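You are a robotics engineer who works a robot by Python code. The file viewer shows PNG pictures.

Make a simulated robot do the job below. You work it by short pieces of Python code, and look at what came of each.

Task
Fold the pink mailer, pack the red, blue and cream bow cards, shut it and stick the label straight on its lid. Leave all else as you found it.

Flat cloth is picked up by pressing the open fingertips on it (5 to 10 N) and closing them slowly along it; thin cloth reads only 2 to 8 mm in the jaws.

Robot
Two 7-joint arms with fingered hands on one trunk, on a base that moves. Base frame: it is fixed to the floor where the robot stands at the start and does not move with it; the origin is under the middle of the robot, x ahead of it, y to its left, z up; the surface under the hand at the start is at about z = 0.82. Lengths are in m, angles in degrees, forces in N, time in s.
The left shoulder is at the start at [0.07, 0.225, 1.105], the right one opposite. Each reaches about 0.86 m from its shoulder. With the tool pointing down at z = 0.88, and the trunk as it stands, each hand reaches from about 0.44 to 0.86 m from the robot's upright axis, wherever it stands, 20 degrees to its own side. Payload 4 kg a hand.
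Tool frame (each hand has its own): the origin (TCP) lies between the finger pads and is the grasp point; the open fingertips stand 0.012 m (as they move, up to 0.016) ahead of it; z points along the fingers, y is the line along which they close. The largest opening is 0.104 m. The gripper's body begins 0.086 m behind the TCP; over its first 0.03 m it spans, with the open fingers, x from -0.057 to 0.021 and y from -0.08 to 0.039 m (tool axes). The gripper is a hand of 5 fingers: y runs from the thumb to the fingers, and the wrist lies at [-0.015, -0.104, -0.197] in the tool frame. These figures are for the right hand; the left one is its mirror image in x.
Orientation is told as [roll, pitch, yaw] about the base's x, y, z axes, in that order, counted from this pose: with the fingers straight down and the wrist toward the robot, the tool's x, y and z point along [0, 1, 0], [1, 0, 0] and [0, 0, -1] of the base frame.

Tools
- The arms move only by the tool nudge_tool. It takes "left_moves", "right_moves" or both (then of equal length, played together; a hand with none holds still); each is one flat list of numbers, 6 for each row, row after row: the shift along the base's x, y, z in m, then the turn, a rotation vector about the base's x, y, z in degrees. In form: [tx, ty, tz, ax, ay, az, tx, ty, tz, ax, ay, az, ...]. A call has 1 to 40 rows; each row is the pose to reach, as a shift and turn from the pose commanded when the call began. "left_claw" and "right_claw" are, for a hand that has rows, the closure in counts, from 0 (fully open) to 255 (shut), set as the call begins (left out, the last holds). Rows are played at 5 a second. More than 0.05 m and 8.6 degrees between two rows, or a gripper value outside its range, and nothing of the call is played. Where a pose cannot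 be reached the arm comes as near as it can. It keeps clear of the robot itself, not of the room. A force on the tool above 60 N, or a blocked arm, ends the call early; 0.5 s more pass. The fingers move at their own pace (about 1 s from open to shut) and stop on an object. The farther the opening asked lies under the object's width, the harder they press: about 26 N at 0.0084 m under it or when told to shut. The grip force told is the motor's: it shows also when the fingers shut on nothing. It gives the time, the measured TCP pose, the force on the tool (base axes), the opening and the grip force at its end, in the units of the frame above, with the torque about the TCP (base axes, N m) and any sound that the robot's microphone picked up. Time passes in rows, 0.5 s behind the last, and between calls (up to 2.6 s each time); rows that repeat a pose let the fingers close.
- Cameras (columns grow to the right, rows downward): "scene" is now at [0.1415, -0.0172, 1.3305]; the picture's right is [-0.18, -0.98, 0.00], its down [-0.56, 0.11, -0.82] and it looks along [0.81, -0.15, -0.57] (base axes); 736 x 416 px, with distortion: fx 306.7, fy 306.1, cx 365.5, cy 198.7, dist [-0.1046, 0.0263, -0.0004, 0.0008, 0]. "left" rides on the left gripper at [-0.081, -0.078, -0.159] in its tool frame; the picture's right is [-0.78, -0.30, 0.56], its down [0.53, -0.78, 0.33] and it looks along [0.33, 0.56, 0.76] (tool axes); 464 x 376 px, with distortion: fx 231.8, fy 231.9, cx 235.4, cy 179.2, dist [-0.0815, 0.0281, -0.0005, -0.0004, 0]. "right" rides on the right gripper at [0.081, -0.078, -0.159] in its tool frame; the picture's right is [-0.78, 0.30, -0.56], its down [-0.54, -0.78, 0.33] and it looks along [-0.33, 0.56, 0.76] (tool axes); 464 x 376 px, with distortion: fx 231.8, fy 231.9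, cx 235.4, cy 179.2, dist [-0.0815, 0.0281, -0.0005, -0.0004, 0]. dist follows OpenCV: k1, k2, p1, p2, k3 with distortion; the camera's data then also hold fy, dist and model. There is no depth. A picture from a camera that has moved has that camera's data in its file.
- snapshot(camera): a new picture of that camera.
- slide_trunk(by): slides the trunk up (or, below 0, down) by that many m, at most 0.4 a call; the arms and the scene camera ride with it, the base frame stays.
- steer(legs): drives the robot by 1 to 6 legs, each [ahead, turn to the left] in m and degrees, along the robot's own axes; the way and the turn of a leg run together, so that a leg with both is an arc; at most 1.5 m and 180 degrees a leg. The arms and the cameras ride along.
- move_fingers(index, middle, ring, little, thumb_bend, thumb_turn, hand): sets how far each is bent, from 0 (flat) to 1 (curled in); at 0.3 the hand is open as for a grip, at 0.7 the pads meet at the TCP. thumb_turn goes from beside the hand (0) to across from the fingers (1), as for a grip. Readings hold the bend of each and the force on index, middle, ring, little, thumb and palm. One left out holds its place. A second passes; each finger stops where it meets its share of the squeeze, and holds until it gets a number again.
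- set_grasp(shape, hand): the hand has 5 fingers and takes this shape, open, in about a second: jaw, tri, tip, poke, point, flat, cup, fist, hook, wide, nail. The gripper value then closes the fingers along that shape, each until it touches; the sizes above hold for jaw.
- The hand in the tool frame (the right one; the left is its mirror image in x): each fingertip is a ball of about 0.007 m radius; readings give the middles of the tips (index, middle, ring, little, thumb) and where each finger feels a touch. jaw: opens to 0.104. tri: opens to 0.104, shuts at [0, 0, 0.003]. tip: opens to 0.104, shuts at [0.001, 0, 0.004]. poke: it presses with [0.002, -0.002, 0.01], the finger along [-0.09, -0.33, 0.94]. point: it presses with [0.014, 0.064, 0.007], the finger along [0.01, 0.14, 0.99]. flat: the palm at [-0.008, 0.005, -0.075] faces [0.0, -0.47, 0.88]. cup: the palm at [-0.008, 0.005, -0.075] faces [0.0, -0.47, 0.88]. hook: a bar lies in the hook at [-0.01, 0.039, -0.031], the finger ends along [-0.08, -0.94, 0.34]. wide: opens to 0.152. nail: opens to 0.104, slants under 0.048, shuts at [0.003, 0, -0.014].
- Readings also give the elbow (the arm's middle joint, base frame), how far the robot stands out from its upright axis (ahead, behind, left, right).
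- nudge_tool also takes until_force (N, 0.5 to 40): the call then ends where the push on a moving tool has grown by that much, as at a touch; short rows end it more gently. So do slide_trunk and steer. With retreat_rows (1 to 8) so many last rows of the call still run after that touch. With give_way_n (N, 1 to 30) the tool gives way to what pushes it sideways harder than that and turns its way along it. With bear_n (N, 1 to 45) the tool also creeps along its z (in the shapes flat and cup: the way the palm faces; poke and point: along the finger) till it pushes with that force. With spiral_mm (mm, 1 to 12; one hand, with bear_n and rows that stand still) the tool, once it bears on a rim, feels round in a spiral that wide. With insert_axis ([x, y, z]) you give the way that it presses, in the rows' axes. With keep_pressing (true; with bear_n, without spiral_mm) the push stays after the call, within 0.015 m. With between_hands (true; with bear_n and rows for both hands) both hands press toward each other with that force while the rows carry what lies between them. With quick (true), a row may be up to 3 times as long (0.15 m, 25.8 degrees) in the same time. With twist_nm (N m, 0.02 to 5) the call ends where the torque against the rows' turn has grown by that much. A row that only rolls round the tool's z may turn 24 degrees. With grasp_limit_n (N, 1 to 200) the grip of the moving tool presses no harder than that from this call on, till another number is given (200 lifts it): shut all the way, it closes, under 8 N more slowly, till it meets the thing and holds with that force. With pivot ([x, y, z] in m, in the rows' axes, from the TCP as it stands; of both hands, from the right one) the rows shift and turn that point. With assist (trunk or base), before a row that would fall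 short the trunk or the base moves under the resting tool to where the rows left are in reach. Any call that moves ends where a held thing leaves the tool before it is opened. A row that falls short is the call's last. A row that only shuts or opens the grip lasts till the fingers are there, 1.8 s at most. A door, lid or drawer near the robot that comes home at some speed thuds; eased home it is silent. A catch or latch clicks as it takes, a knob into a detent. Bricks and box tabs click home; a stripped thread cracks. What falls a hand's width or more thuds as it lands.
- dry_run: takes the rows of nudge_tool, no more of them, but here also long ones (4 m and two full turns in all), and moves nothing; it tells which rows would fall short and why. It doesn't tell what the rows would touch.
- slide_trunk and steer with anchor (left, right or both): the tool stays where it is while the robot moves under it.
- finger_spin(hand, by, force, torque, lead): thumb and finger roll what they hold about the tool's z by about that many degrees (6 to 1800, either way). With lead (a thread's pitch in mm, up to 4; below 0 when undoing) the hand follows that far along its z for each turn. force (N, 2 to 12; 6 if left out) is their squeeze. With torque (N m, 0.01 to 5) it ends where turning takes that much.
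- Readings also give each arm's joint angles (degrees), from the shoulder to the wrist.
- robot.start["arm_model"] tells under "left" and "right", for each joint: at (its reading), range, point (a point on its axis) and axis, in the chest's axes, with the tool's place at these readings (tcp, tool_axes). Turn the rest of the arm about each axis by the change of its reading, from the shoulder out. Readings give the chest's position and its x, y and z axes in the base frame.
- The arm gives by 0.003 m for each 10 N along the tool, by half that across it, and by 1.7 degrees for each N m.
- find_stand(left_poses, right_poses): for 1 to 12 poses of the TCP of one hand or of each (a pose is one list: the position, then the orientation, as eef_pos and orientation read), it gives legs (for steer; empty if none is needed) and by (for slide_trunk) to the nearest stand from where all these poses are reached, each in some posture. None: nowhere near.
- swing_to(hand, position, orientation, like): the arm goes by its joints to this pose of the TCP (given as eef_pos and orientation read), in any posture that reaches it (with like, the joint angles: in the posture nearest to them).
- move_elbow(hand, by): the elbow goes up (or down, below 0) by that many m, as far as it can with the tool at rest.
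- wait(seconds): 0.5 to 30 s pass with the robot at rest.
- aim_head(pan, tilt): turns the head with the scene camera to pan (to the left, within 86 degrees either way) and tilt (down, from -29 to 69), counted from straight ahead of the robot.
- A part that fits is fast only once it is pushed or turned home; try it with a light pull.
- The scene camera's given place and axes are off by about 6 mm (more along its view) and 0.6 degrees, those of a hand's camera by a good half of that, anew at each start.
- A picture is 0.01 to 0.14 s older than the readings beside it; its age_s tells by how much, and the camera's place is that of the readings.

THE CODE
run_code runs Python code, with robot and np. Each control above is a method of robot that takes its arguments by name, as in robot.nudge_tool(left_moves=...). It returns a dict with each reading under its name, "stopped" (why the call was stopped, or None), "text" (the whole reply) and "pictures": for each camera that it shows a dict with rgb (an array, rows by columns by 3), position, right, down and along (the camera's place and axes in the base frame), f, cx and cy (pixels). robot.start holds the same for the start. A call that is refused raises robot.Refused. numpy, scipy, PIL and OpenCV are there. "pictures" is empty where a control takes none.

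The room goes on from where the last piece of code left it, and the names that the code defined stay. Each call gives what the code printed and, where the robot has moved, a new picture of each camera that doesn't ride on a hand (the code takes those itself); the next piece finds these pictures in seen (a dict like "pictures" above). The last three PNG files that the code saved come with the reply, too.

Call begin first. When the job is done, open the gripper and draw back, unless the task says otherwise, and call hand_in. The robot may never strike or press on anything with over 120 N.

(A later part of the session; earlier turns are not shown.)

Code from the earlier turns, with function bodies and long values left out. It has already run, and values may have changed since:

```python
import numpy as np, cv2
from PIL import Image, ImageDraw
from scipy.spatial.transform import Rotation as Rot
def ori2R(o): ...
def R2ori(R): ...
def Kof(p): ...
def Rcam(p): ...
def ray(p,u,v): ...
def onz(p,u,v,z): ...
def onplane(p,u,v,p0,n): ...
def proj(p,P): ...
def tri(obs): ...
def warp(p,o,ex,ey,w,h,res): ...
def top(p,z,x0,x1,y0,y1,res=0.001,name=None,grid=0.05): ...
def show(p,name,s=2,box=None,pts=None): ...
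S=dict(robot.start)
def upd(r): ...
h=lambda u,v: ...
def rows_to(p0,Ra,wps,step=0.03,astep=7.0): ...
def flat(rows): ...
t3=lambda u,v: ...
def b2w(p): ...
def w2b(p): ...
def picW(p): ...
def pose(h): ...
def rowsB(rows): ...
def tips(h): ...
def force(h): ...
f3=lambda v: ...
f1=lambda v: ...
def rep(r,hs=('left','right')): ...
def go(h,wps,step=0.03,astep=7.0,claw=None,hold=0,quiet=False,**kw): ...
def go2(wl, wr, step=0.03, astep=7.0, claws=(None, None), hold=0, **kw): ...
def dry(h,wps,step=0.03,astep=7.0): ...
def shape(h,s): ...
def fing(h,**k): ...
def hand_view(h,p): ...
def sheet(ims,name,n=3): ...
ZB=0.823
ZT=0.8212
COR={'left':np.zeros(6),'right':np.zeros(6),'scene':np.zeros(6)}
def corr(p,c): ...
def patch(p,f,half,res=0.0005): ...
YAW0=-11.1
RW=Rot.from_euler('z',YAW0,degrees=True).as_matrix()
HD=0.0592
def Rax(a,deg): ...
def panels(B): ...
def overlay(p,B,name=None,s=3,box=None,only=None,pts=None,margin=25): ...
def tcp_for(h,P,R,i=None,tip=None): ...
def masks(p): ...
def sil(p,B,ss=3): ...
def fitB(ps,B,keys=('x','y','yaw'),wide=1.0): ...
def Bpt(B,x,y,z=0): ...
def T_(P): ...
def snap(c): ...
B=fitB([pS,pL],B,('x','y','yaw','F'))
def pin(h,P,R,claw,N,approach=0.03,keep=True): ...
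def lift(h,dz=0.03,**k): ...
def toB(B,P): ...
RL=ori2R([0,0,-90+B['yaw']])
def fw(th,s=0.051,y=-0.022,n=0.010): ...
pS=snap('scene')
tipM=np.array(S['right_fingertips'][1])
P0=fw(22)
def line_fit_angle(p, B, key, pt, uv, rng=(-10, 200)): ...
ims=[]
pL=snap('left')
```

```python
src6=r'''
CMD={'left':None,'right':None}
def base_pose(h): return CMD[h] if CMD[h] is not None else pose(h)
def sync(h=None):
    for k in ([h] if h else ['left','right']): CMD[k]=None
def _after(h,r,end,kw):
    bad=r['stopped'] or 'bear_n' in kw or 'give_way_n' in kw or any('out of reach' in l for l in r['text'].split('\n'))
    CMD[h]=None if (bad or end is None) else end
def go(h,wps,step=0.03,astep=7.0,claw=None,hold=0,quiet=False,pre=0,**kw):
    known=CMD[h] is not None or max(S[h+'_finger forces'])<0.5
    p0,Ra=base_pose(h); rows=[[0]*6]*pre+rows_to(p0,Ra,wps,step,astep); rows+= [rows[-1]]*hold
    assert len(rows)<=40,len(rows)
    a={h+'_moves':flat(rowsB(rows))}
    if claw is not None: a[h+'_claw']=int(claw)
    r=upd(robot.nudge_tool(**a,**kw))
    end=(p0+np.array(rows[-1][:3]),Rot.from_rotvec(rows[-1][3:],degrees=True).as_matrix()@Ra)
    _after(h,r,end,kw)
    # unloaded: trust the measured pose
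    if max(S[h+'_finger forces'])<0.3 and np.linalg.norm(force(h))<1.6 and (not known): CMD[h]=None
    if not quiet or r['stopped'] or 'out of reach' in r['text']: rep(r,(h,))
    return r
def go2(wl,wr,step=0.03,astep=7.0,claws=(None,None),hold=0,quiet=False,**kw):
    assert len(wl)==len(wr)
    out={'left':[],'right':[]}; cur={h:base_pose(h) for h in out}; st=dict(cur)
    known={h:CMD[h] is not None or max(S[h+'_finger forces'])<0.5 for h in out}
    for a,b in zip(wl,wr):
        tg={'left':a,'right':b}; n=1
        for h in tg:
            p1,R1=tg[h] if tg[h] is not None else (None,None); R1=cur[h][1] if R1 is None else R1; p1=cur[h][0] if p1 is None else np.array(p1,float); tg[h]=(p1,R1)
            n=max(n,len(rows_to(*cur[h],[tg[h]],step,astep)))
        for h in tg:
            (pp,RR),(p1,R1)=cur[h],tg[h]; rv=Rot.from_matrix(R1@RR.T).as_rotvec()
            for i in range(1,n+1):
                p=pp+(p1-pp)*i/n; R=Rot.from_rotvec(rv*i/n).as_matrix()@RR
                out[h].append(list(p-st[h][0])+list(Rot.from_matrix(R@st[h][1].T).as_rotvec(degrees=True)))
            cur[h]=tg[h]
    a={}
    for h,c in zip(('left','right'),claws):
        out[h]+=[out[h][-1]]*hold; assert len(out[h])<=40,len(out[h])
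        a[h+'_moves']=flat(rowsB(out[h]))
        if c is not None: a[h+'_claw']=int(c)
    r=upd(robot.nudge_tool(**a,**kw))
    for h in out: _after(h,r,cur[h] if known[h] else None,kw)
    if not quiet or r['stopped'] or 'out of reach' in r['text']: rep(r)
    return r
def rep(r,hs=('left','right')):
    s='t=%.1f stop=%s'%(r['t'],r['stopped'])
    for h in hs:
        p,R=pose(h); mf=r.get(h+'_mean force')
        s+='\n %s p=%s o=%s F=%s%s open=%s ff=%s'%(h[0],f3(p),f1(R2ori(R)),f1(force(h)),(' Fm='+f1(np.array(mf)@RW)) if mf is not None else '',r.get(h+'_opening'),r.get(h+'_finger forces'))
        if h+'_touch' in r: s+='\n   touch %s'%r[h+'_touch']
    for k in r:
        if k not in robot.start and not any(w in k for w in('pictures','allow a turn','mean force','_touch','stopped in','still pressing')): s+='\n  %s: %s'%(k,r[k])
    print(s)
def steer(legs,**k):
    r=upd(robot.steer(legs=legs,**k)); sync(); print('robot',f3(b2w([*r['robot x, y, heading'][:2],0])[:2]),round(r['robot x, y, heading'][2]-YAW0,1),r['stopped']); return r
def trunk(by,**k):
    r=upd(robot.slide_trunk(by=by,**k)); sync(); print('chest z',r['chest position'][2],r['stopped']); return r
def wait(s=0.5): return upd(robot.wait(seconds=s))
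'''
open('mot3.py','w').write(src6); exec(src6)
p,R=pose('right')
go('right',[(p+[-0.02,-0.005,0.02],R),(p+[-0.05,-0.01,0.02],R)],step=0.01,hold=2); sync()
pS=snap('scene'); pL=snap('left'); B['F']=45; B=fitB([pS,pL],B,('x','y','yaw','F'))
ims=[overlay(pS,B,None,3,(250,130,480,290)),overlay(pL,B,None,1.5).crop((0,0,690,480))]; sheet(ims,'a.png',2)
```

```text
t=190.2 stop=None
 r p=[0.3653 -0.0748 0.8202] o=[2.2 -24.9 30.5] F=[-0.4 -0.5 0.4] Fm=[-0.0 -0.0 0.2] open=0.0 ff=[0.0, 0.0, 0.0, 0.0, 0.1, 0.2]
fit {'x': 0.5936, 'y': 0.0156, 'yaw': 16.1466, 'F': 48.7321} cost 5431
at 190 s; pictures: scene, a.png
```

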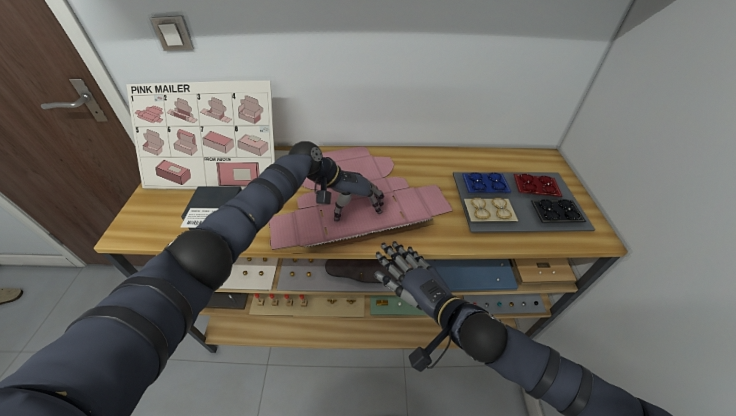

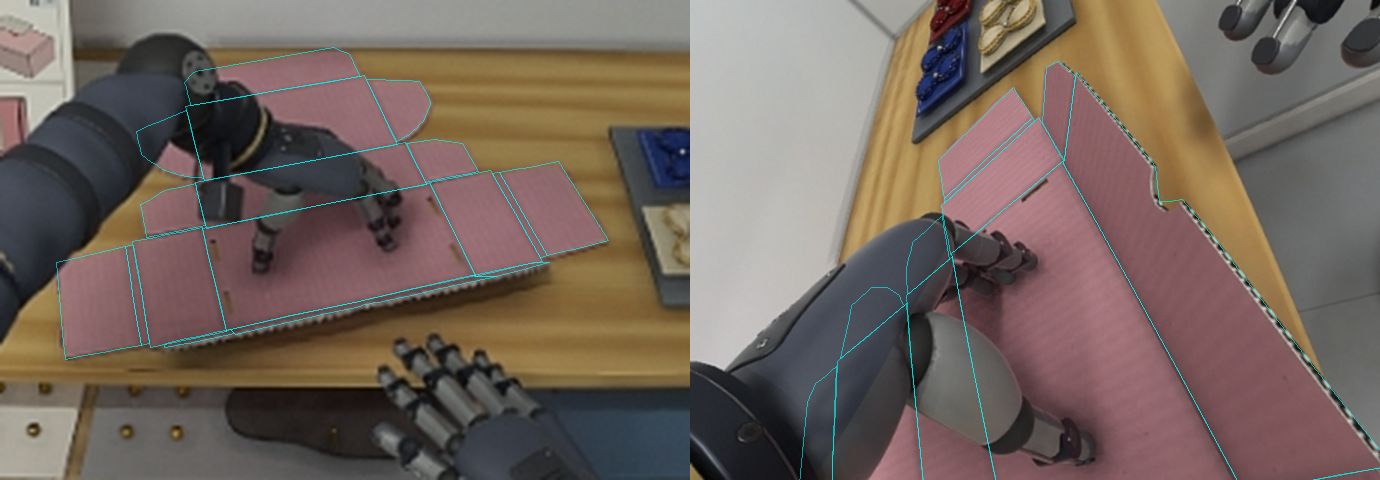

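```python
RR=ori2R([2,-24,15+B['yaw']])
def fw(th,s=0.046,y=-0.025,n=0.010):
    t=np.radians(th); return Bpt(B,-HD-s*np.cos(t)-n*np.sin(t),y,s*np.sin(t)-n*np.cos(t))
back=Rax([0,0,1],B['yaw'])@np.array([-1.,0,0])
go('right',[T_(fw(45)+back*0.04),T_(fw(45))],step=0.012,quiet=True)
ims=[]
for seg in [(55,65,75),(85,95),(105,115,122)]:
    r=go('right',[T_(fw(t)) for t in seg],step=0.006,hold=4); print(toB(B,tips('right'))[1])
B['F']=120; pS=snap('scene'); pL=snap('left'); ims+=[overlay(pS,B,None,3,(250,130,480,290)),overlay(pL,B,None,1.5).crop((0,0,690,480))]
go('right',[T_(fw(t)) for t in (105,90,75,60)]+[T_(fw(60)+back*0.04)],step=0.008,hold=3)
B['F']=70; pS=snap('scene'); pL=snap('left'); ims+=[overlay(pS,B,None,3,(250,130,480,290)),overlay(pL,B,None,1.5).crop((0,0,690,480))]
sheet(ims,'a.png',2)
```

```text
t=194.6 stop=None
 r p=[0.4419 -0.0636 0.8095] o=[2.0 -24.0 31.0] F=[-2.2 -0.7 -1.4] Fm=[-2.5 -1.3 -1.4] open=0.0 ff=[0.0, 3.9, 0.0, 0.1, 0.0, 0.0]
   touch [None, [-0.0148, 0.1142, -0.0188], None, None, None]
[-0.07811278 -0.02197805  0.04834214]
t=196.7 stop=None
 r p=[0.4577 -0.0593 0.8154] o=[1.7 -24.4 31.4] F=[-3.0 0.2 0.5] Fm=[-3.1 -0.1 -0.5] open=0.0 ff=[0.0, 2.8, 0.0, 0.0, 0.0, 0.0]
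   touch [None, [-0.0146, 0.1147, -0.0217], None, None, None]
[-0.06224312 -0.02187103  0.05392887]
t=199.0 stop=None
 r p=[0.4788 -0.0544 0.8148] o=[1.7 -24.8 31.1] F=[-2.0 -1.2 2.4] Fm=[-2.8 -1.1 1.3] open=0.0 ff=[0.0, 2.6, 0.0, 0.0, 0.1, 0.0]
   touch [None, [-0.0121, 0.11, -0.0161], None, None, None]
[-0.04156643 -0.02379173  0.05585182]
t=202.3 stop=None
 r p=[0.3952 -0.0775 0.8028] o=[2.0 -24.1 31.0] F=[-0.7 -1.0 0.0] Fm=[-0.3 0.4 0.2] open=0.0 ff=[0.0, 0.0, 0.0, 0.1, 0.0, 0.1]
at 202 s; pictures: scene, a.png
```

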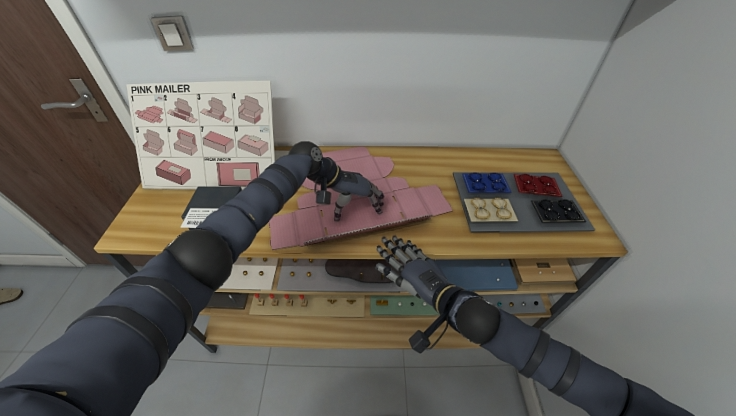

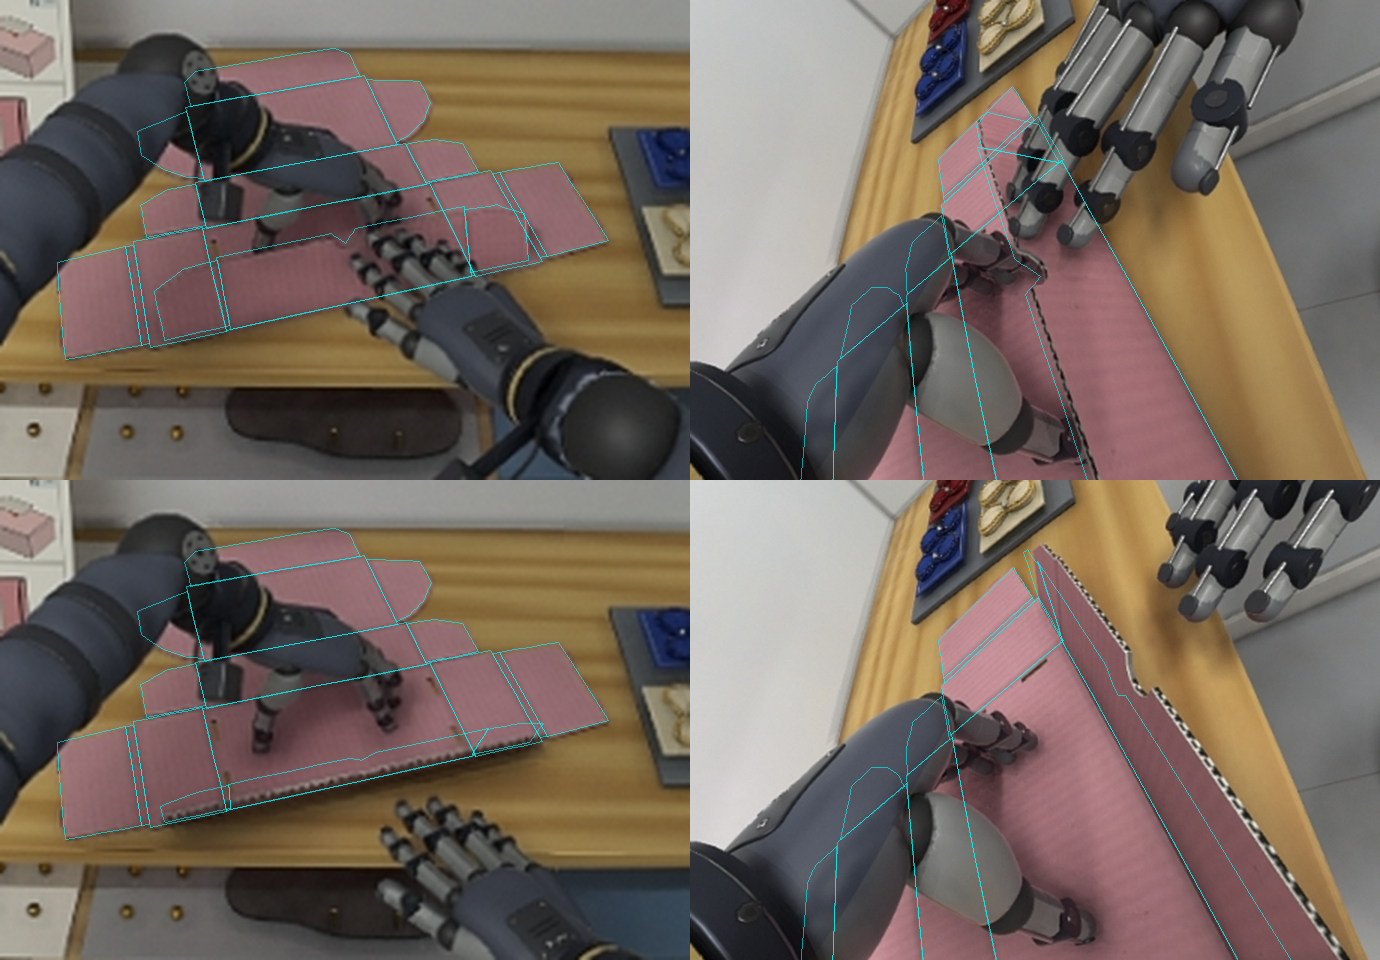

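```python
B['F']=60
lift('left',0.02); sync('left')
pin('left',Bpt(B,0.042,0.035),RL,60,16,approach=0.02); print(toB(B,tips('left')))
def Rr(th): return ori2R([2,np.interp(th,[60,100,170],[-24,-18,8]),15+B['yaw']])
def Tw(th,s=0.044,y=-0.045,n=0.010,d=0): 
    R=Rr(th); return (tcp_for('right',fw(th,s,y,n)+back*d,R,tip=tipM),R)
print(dry('right',[Tw(55,d=0.03)]+[Tw(t) for t in range(60,171,10)]))
go('right',[Tw(55,d=0.03),Tw(55)],step=0.012,quiet=True)
ims=[]
for seg in [(70,85,100,110,120),(130,140,150)]:
    r=go('right',[Tw(t) for t in seg],step=0.006,hold=4); print(toB(B,tips('right'))[1])
    B['F']=seg[-1]; pS=snap('scene'); pL=snap('left'); ims+=[overlay(pS,B,None,3,(250,130,480,290)),overlay(pL,B,None,1.5).crop((0,0,690,480))]
sheet(ims,'a.png',2)
```

```text
t=203.9 stop=None
 l p=[0.6190 0.0570 0.8554] o=[0.0 -0.2 -74.5] F=[1.1 -0.4 -0.9] open=0.0795 ff=[0.1, 0.0, 0.1, 0.0, 0.0, 0.0]
  left hand out of reach, approached as far as the arm can: row 2 (row 2: the arm is stretched; short by 0.005 m and 0.0 degrees)
t=204.5 stop=None
 l p=[0.6187 0.0573 0.8518] o=[0.3 0.3 -74.3] F=[-0.1 -0.5 -0.6] open=0.0799 ff=[0.1, 0.0, 0.1, 0.0, 0.0, 0.0]
  left hand out of reach, approached as far as the arm can: row 1 (row 1: the arm is stretched; short by 0.017 m and 0.0 degrees)
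[[ 0.02916293 -0.01402333  0.02512049]
 [ 0.04656453 -0.01405788  0.02491213]
 [ 0.06323853 -0.01480875  0.02889632]
 [ 0.07796192 -0.01519776  0.04307238]
 [ 0.036299    0.0805214   0.02584932]]
every row is in reach
t=209.9 stop=None
 r p=[0.4719 -0.0798 0.8321] o=[1.9 -10.8 31.4] F=[-2.7 -0.7 1.0] Fm=[-2.5 -0.5 1.2] open=0.0 ff=[0.1, 2.8, 0.0, 0.1, 0.1, 0.0]
   touch [None, [-0.0146, 0.114, -0.0191], None, None, None]
[-0.04365224 -0.042435    0.04822689]
t=211.6 stop=None
 r p=[0.4861 -0.0756 0.8423] o=[1.8 0.0 31.3] F=[-4.1 -0.4 3.1] Fm=[-3.8 -0.5 2.9] open=0.0 ff=[0.0, 4.9, 0.0, 0.0, 0.1, 0.1]
   touch [None, [-0.0148, 0.114, -0.0197], None, None, None]
[-0.02366486 -0.04044091  0.03886979]
at 212 s; pictures: scene, a.png
```

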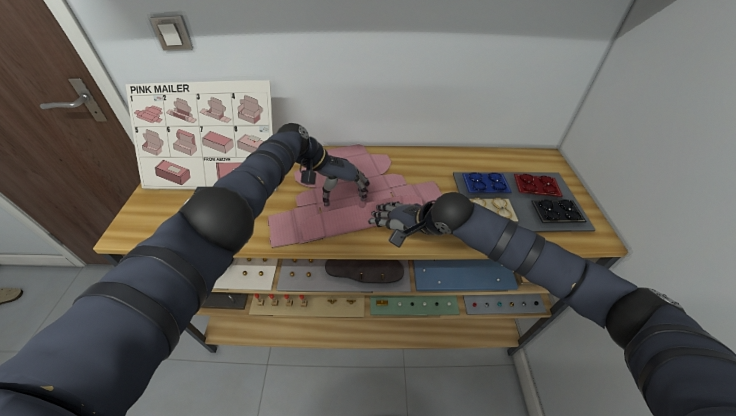

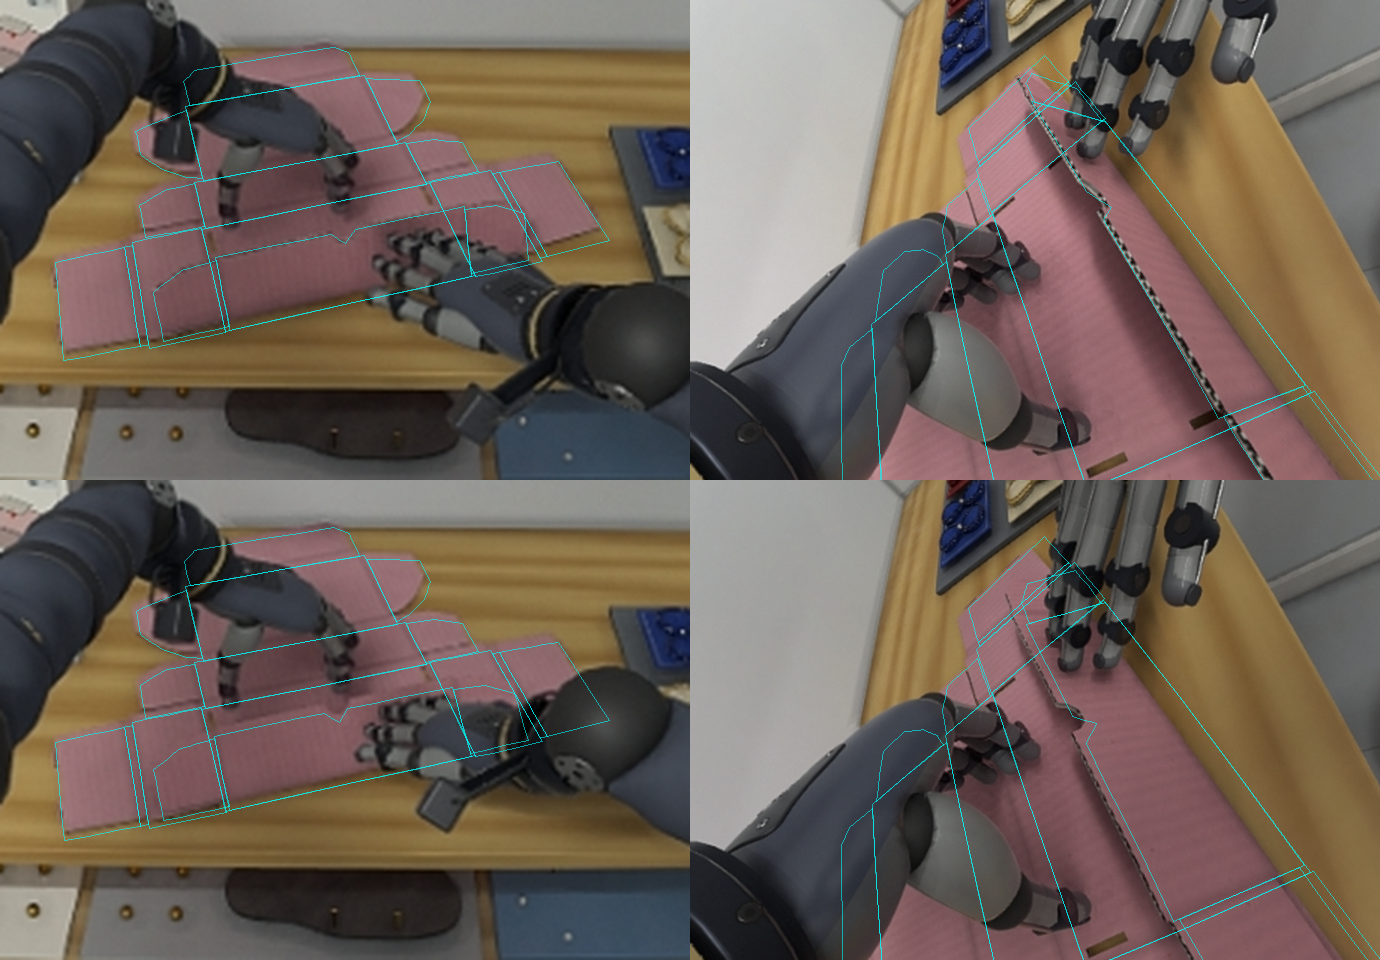

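```python
class Short(Exception): pass
_go=go; _go2=go2
def go(h,wps,ok_short=False,**k):
    r=_go(h,wps,**k)
    if 'out of reach' in r['text'] and not ok_short: raise Short(h)
    return r
def go2(wl,wr,ok_short=False,**k):
    r=_go2(wl,wr,**k)
    if 'out of reach' in r['text'] and not ok_short: raise Short('both')
    return r
B.update(F=135,x=0.604,yaw=18)
B=fitB([pS,pL],B,('x','y','yaw'))
ims=[overlay(pS,B,None,3,(250,130,480,290)),overlay(pL,B,None,1.5).crop((0,0,690,480))]; sheet(ims,'a.png',2)
print(toB(B,tips('right')))
```

```text
fit {'x': 0.6058, 'y': 0.0193, 'yaw': 16.9399} cost 4831
[[-0.05422558 -0.02346324  0.04111292]
 [-0.03694991 -0.04013927  0.03886979]
 [-0.03882537 -0.06386013  0.04216422]
 [-0.05768697 -0.0905831   0.0517027 ]
 [-0.09670698 -0.00348816  0.0674647 ]]
at 212 s; pictures: a.png
```

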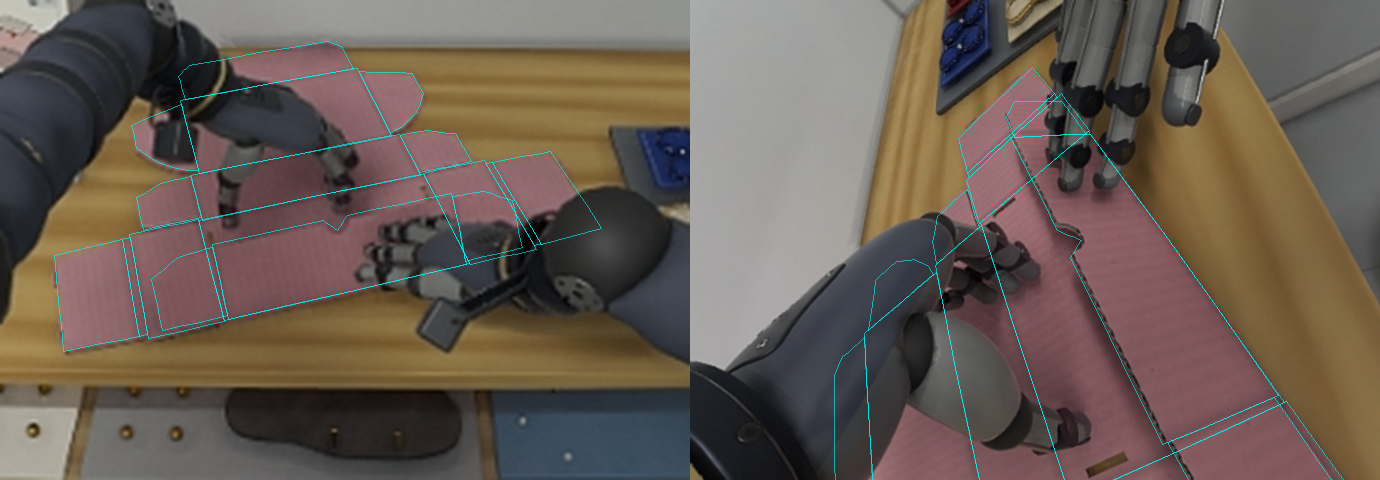

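```python
back=Rax([0,0,1],B['yaw'])@np.array([-1.,0,0])
def Rr(th): return ori2R([2,np.interp(th,[60,100,135],[-24,-15,0]),15+B['yaw']])
ims=[]
for seg in [(143,150,158),(165,172)]:
    r=go('right',[Tw(t,s=0.042,y=-0.042) for t in seg],step=0.005,hold=4); print(toB(B,tips('right'))[1])
    B['F']=seg[-1]; pS=snap('scene'); pL=snap('left'); ims+=[overlay(pS,B,None,3,(250,130,480,290)),overlay(pL,B,None,1.5).crop((0,0,690,480))]
sheet(ims,'a.png',2)
```

```text
t=214.1 stop=None
 r p=[0.4997 -0.0690 0.8381] o=[1.6 -1.9 32.3] F=[-7.8 -2.3 8.2] Fm=[-8.4 -2.8 7.1] open=0.0 ff=[0.0, 11.5, 0.0, 0.1, 0.0, 0.0]
   touch [None, [-0.0116, 0.1121, -0.0192], None, None, None]
[-0.02092617 -0.03494417  0.04079845]
t=215.9 stop=None
 r p=[0.5030 -0.0674 0.8361] o=[1.4 -4.5 32.4] F=[-14.2 -5.6 15.7] Fm=[-14.9 -6.6 17.0] open=0.0 ff=[0.0, 22.8, 0.0, 0.0, 0.1, 0.1]
   touch [None, [-0.0108, 0.1086, -0.0171], None, None, None]
[-0.01976725 -0.03658652  0.04039729]
at 216 s; pictures: scene, a.png
```

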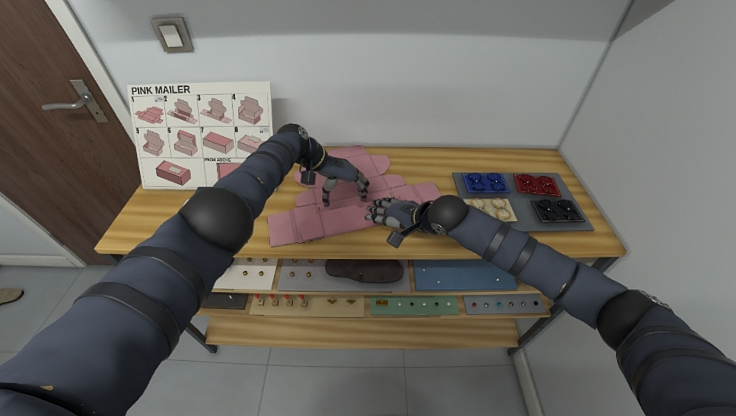

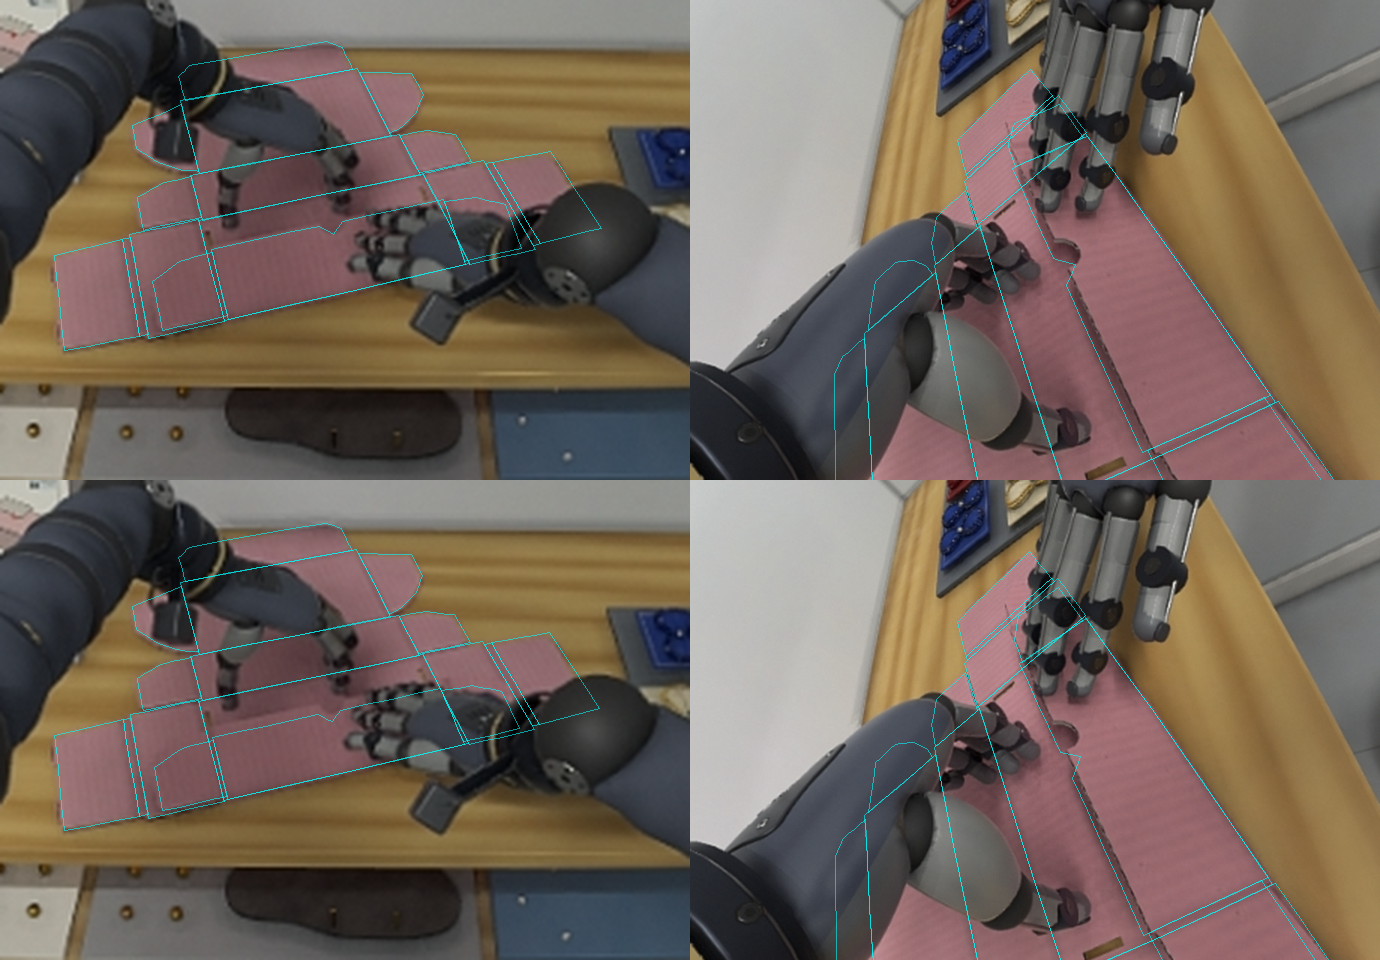

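```python
go('right',[Tw(t,s=0.042,y=-0.042) for t in (155,140,125,110,95,80,65)]+[Tw(65,s=0.042,y=-0.042,d=0.04)],step=0.008,hold=3)
B['F']=73; pS=snap('scene'); pL=snap('left'); B=fitB([pS,pL],B,('x','y','yaw'))
ims=[overlay(pS,B,None,3,(250,130,480,290)),overlay(pL,B,None,1.5).crop((0,0,690,480))]
wait(20); pS=snap('scene'); pL=snap('left')
ims+=[overlay(pS,B,None,3,(250,130,480,290)),overlay(pL,B,None,1.5).crop((0,0,690,480))]; sheet(ims,'a.png',2)
```

```text
t=220.4 stop=None
 r p=[0.4152 -0.0908 0.8030] o=[2.0 -22.5 31.8] F=[0.2 -0.4 0.4] Fm=[0.3 -0.3 -0.0] open=0.0 ff=[0.0, 0.0, 0.0, 0.0, 0.0, 0.0]
fit {'x': 0.6214, 'y': 0.0266, 'yaw': 17.2626} cost 7595
at 240 s; pictures: scene, a.png
```

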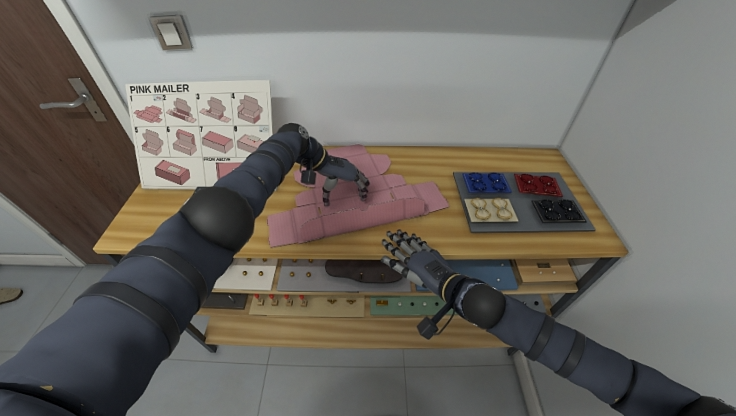

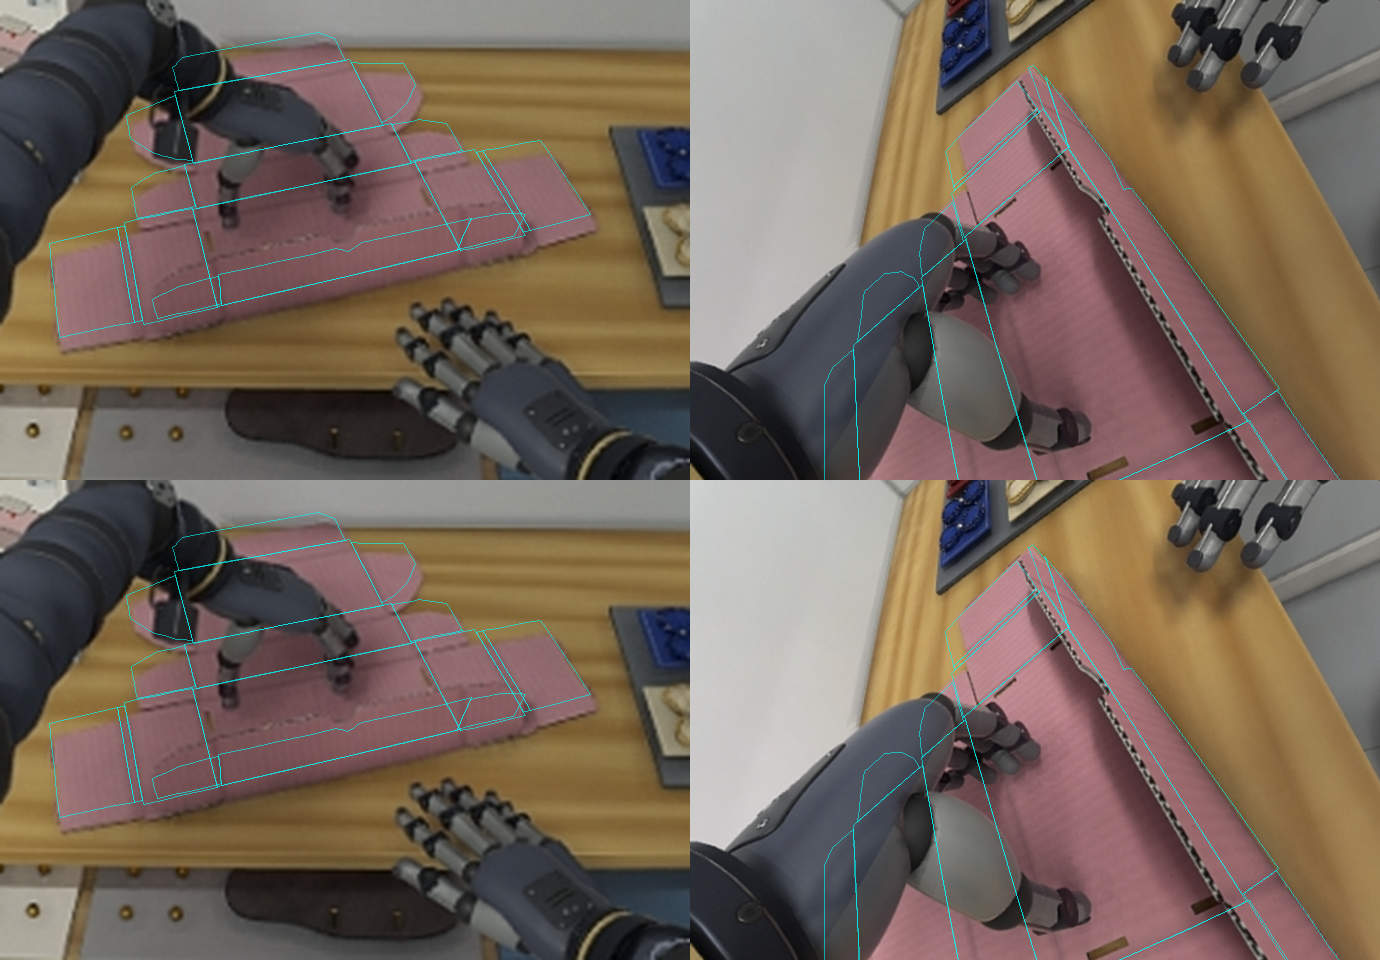

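```python
B.update(x=0.6058,y=0.0193,yaw=17,F=105); B=fitB([pS,pL],B,('x','y','yaw'))
ims=[]
for a in (100,105,110):
    B['F']=a; ims+=[overlay(pS,B,None,3,(250,130,480,290)),overlay(pL,B,None,1.5).crop((0,0,690,480))]
sheet(ims,'a.png',2)
```

```text
fit {'x': 0.6034, 'y': 0.0217, 'yaw': 16.6194} cost 4867
at 240 s; pictures: a.png
```

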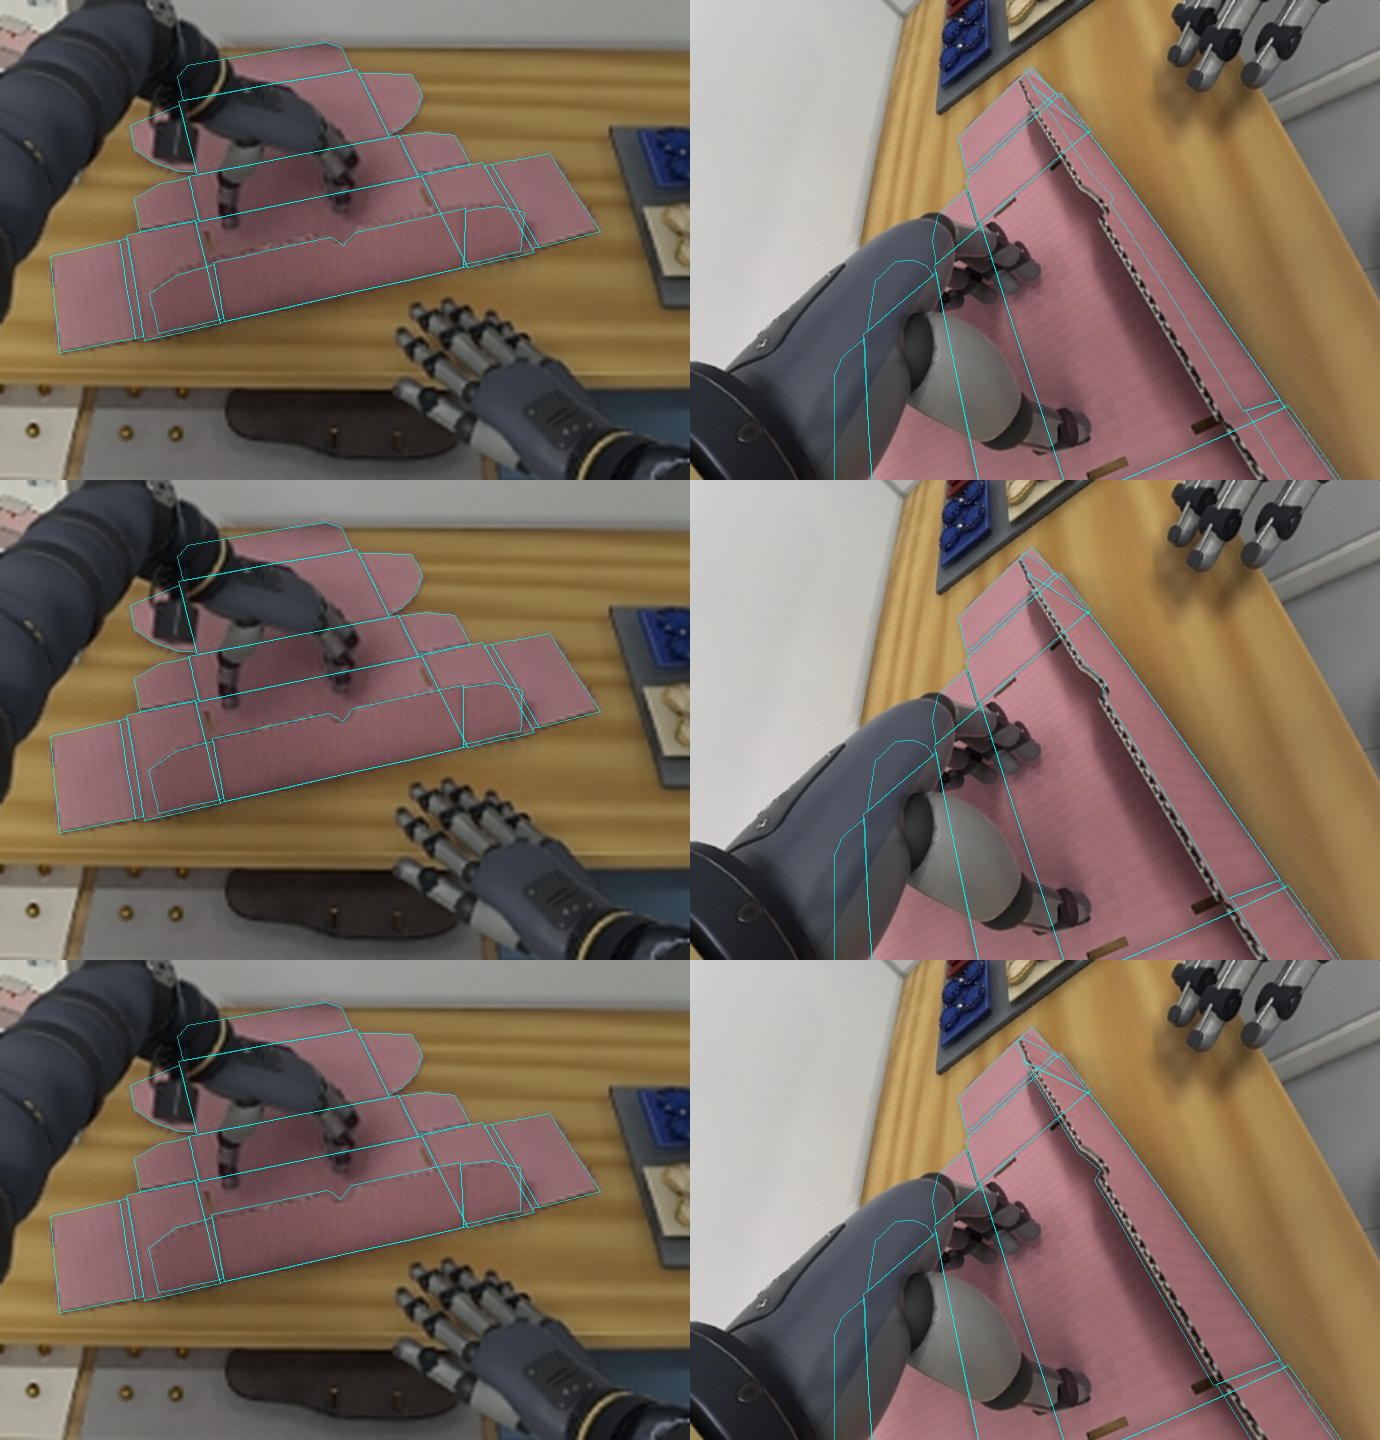

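```python
B['F']=107; ZT=0.820
src7=r'''
MCP=np.array([[0.010,0.032,-0.081],[-0.011,0.038,-0.083],[-0.029,0.033,-0.085],[-0.046,0.024,-0.088]])
FL=np.array([[0.046,0.026,0.0155],[0.051,0.029,0.0155],[0.047,0.027,0.0155],[0.036,0.021,0.0155]])
def chain(m,tip,L,side=1):
    d=tip-m; D=np.linalg.norm(d); u=d/D
    v=np.cross([1.,0,0],u); v/=np.linalg.norm(v)+1e-9; v*=side    # v: palm side
    qs=np.linspace(0,1.9,60); e=L[0]+L[1]*np.exp(1j*qs)+L[2]*np.exp(1.6j*qs); k=np.argmin(abs(abs(e)-D)); q=qs[k]; rot=np.exp(-1j*np.angle(e[k]))*D/abs(e[k])
    pts=np.array([0,L[0],L[0]+L[1]*np.exp(1j*q),e[k]])*rot
    return [m+p.real*u+p.imag*v for p in pts]
def hand_spheres(h,tp):
    tp=np.array(tp,float).copy(); sg=1 if h=='right' else -1; tp[:,0]*=sg; out=[]
    def seg(n,a,b,ra,rb,k):
        for t in np.linspace(0,1,k): out.append((n,np.array(a)*(1-t)+np.array(b)*t,ra*(1-t)+rb*t))
    for i,n in enumerate(['index','middle','ring','little']):
        J=chain(MCP[i],tp[i],FL[i]); seg(n,J[0],J[1],.010,.010,6); seg(n,J[1],J[2],.010,.009,4); seg(n,J[2],J[2]*.5+J[3]*.5,.009,.008,2); out.append((n+'_tip',J[3],.0075))
    tb=np.array([0.006,-0.024,-0.100]); t=tp[4]; d=t-tb; D=np.linalg.norm(d); u=d/D
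    w=np.array([0,0.03,-0.04])-t; w-=u*(w@u); w/=np.linalg.norm(w)+1e-9; bul=np.sqrt(max(0.055**2-(D/2)**2,0))*0.85
    m1=tb+d*0.5-w*bul; m2=tb+d*0.8-w*bul*0.55
    seg('thumb',tb,m1,.017,.012,5); seg('thumb',m1,m2,.011,.010,4); seg('thumb',m2,m2*.4+t*.6,.010,.008,2); out.append(('thumb_tip',t,.0075))
    for x,dy in((0.006,0),(-0.012,0),(-0.028,-.002),(-0.041,-.008)): seg('palm',[x*0.8-0.003,-0.045,-0.112],[x,0.020+dy,-0.082],.020,.015,6)
    seg('flange',[-0.015,-0.062,-0.139],[-0.015,-0.08,-0.163],.036,.034,2); out.append(('wrist',np.array([-0.015,-0.104,-0.197]),.048))
    seg('cam',[0.081,-0.084,-0.167],[0.081,-0.084,-0.167],.024,.024,1); seg('cam',[0.02,-0.07,-0.15],[0.075,-0.084,-0.167],.01,.01,4)
    names=[o[0] for o in out]; C=np.array([o[1] for o in out]); C[:,0]*=sg
    return names,C,np.array([o[2] for o in out])
def dpoly(P,poly,T):
    L=(P-T[0])@T[1]; Q=((poly-T[0])@T[1])[:,:2]; a=Q; b=np.roll(Q,-1,0); p=L[:,None,:2]; ab=b-a
    t=np.clip(((p-a)*ab).sum(2)/(ab*ab).sum(1),0,1); d2=np.linalg.norm(p-a-t[...,None]*ab,axis=2).min(1)
    cross=((a[:,1]>p[...,1])!=(b[:,1]>p[...,1]))&(p[...,0]<a[:,0]+(p[...,1]-a[:,1])*ab[:,0]/(ab[:,1]+1e-12))
    d2[cross.sum(1)%2==1]=0
    dz=np.maximum(abs(L[:,2]+0.0015)-0.0015,0); return np.hypot(d2,dz)
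OBS={'table':([0.465,-0.62,0.795],[0.90,0.72,0.820]),'wall':([0.90,-2,0],[1.2,2,2]),'rwall':([-1,-1.5,0],[1.2,-0.635,2]),'mat':([0.52,-0.62,0.82],[0.765,-0.262,0.845]),'disp':([0.50,0.34,0.82],[0.68,0.49,0.90]),'card':([0.68,0.245,0.82],[0.9,0.68,1.10])}
def clear(h,p,R,tp,B,lim=0.012,skip=()):
    n,C,r=hand_spheres(h,tp); P=p+C@R.T; out={}
    Pn=panels(B)
    for k,v in Pn.items():
        if isinstance(v,np.ndarray) and k not in skip:
            d=dpoly(P,v,Pn['T'+k])-r; i=d.argmin()
            if d[i]<lim: out[k]=(n[i],round(d[i]*1000))
    for k,(lo,hi) in OBS.items():
        d=np.linalg.norm(np.maximum(np.maximum(np.array(lo)-P,P-np.array(hi)),0),axis=1)-r; i=d.argmin()
        if d[i]<lim and k not in skip: out[k]=(n[i],round(d[i]*1000))
    return out
def hh_clear(pl,Rl,tl,pr,Rr,tr):
    n1,C1,r1=hand_spheres('left',tl); n2,C2,r2=hand_spheres('right',tr)
    D=np.linalg.norm((pl+C1@Rl.T)[:,None]-(pr+C2@Rr.T)[None],axis=2)-r1[:,None]-r2[None]; i,j=np.unravel_index(D.argmin(),D.shape); return n1[i],n2[j],round(D.min()*1000)
def draw_hand(im,p,h,pos,R,tp,s,box=(0,0)):
    n,C,r=hand_spheres(h,tp); P=pos+C@R.T; q=proj(p,P); z=(P-p['position'])@p['along']; d=ImageDraw.Draw(im,'RGBA')
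    for (u,v),rr,zz in zip(q,r,z):
        if zz>0.08: k=p['f']*rr/zz*s; u=(u+.5-box[0])*s; v=(v+.5-box[1])*s; d.ellipse([u-k,v-k,u+k,v+k],outline=(255,255,0,90))
def views(B,hands,name='v.png',sc=1500):
    # orthographic sketches in the box frame: from the front, from the right, from above
    Rb=Rax([0,0,1],B['yaw']); c=np.array([B['x'],B['y'],ZB]); ims=[]
    for ex,ey,o in(([0,-1,0],[0,0,-1],(0.5,0.85)),([1,0,0],[0,0,-1],(0.5,0.85)),([0,-1,0],[-1,0,0],(0.5,0.5))):
        im=Image.new('RGB',(660,460),'white'); d=ImageDraw.Draw(im,'RGBA'); s_=sc*0.75
        f=lambda P:np.c_[((P-c)@Rb)@ex*s_+660*o[0],((P-c)@Rb)@ey*s_+460*o[1]]
        for k,v in panels(B).items():
            if isinstance(v,np.ndarray): q=[tuple(x) for x in f(v)]; d.polygon(q,fill=(255,150,170,50)); d.line(q+q[:1],fill=(200,0,60),width=1)
        for (h,p,R,tp),col in zip(hands,[(0,0,255,40),(0,130,0,40),(200,120,0,40),(0,0,0,40)]*3):
            n,C,r=hand_spheres(h,tp)
            for (u,v),rr in zip(f(p+C@R.T),r*s_): d.ellipse([u-rr,v-rr,u+rr,v+rr],fill=col)
        ims.append(im)
    if name: sheet(ims,name,3)
    return ims
'''
open('col.py','w').write(src7); exec(src7)
im=overlay(pS,B,None,4,(230,100,560,340))
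for hh in('left','right'): draw_hand(im,pS,hh,*pose(hh),S[hh+'_fingertips'],4,(230,100))
im.save('a.png')
pR=snap('right'); im=overlay(pR,B,None,3); draw_hand(im,pR,'left',*pose('left'),S['left_fingertips'],3); im.save('right.png')
top(corr(picW(robot.snapshot(camera='scene')['pictures']['scene']),COR['scene']),ZT,0.42,0.95,-0.72,0.78,0.001,'top.png')
```

```text
at 240 s; pictures: a.png, right.png, top.png
```

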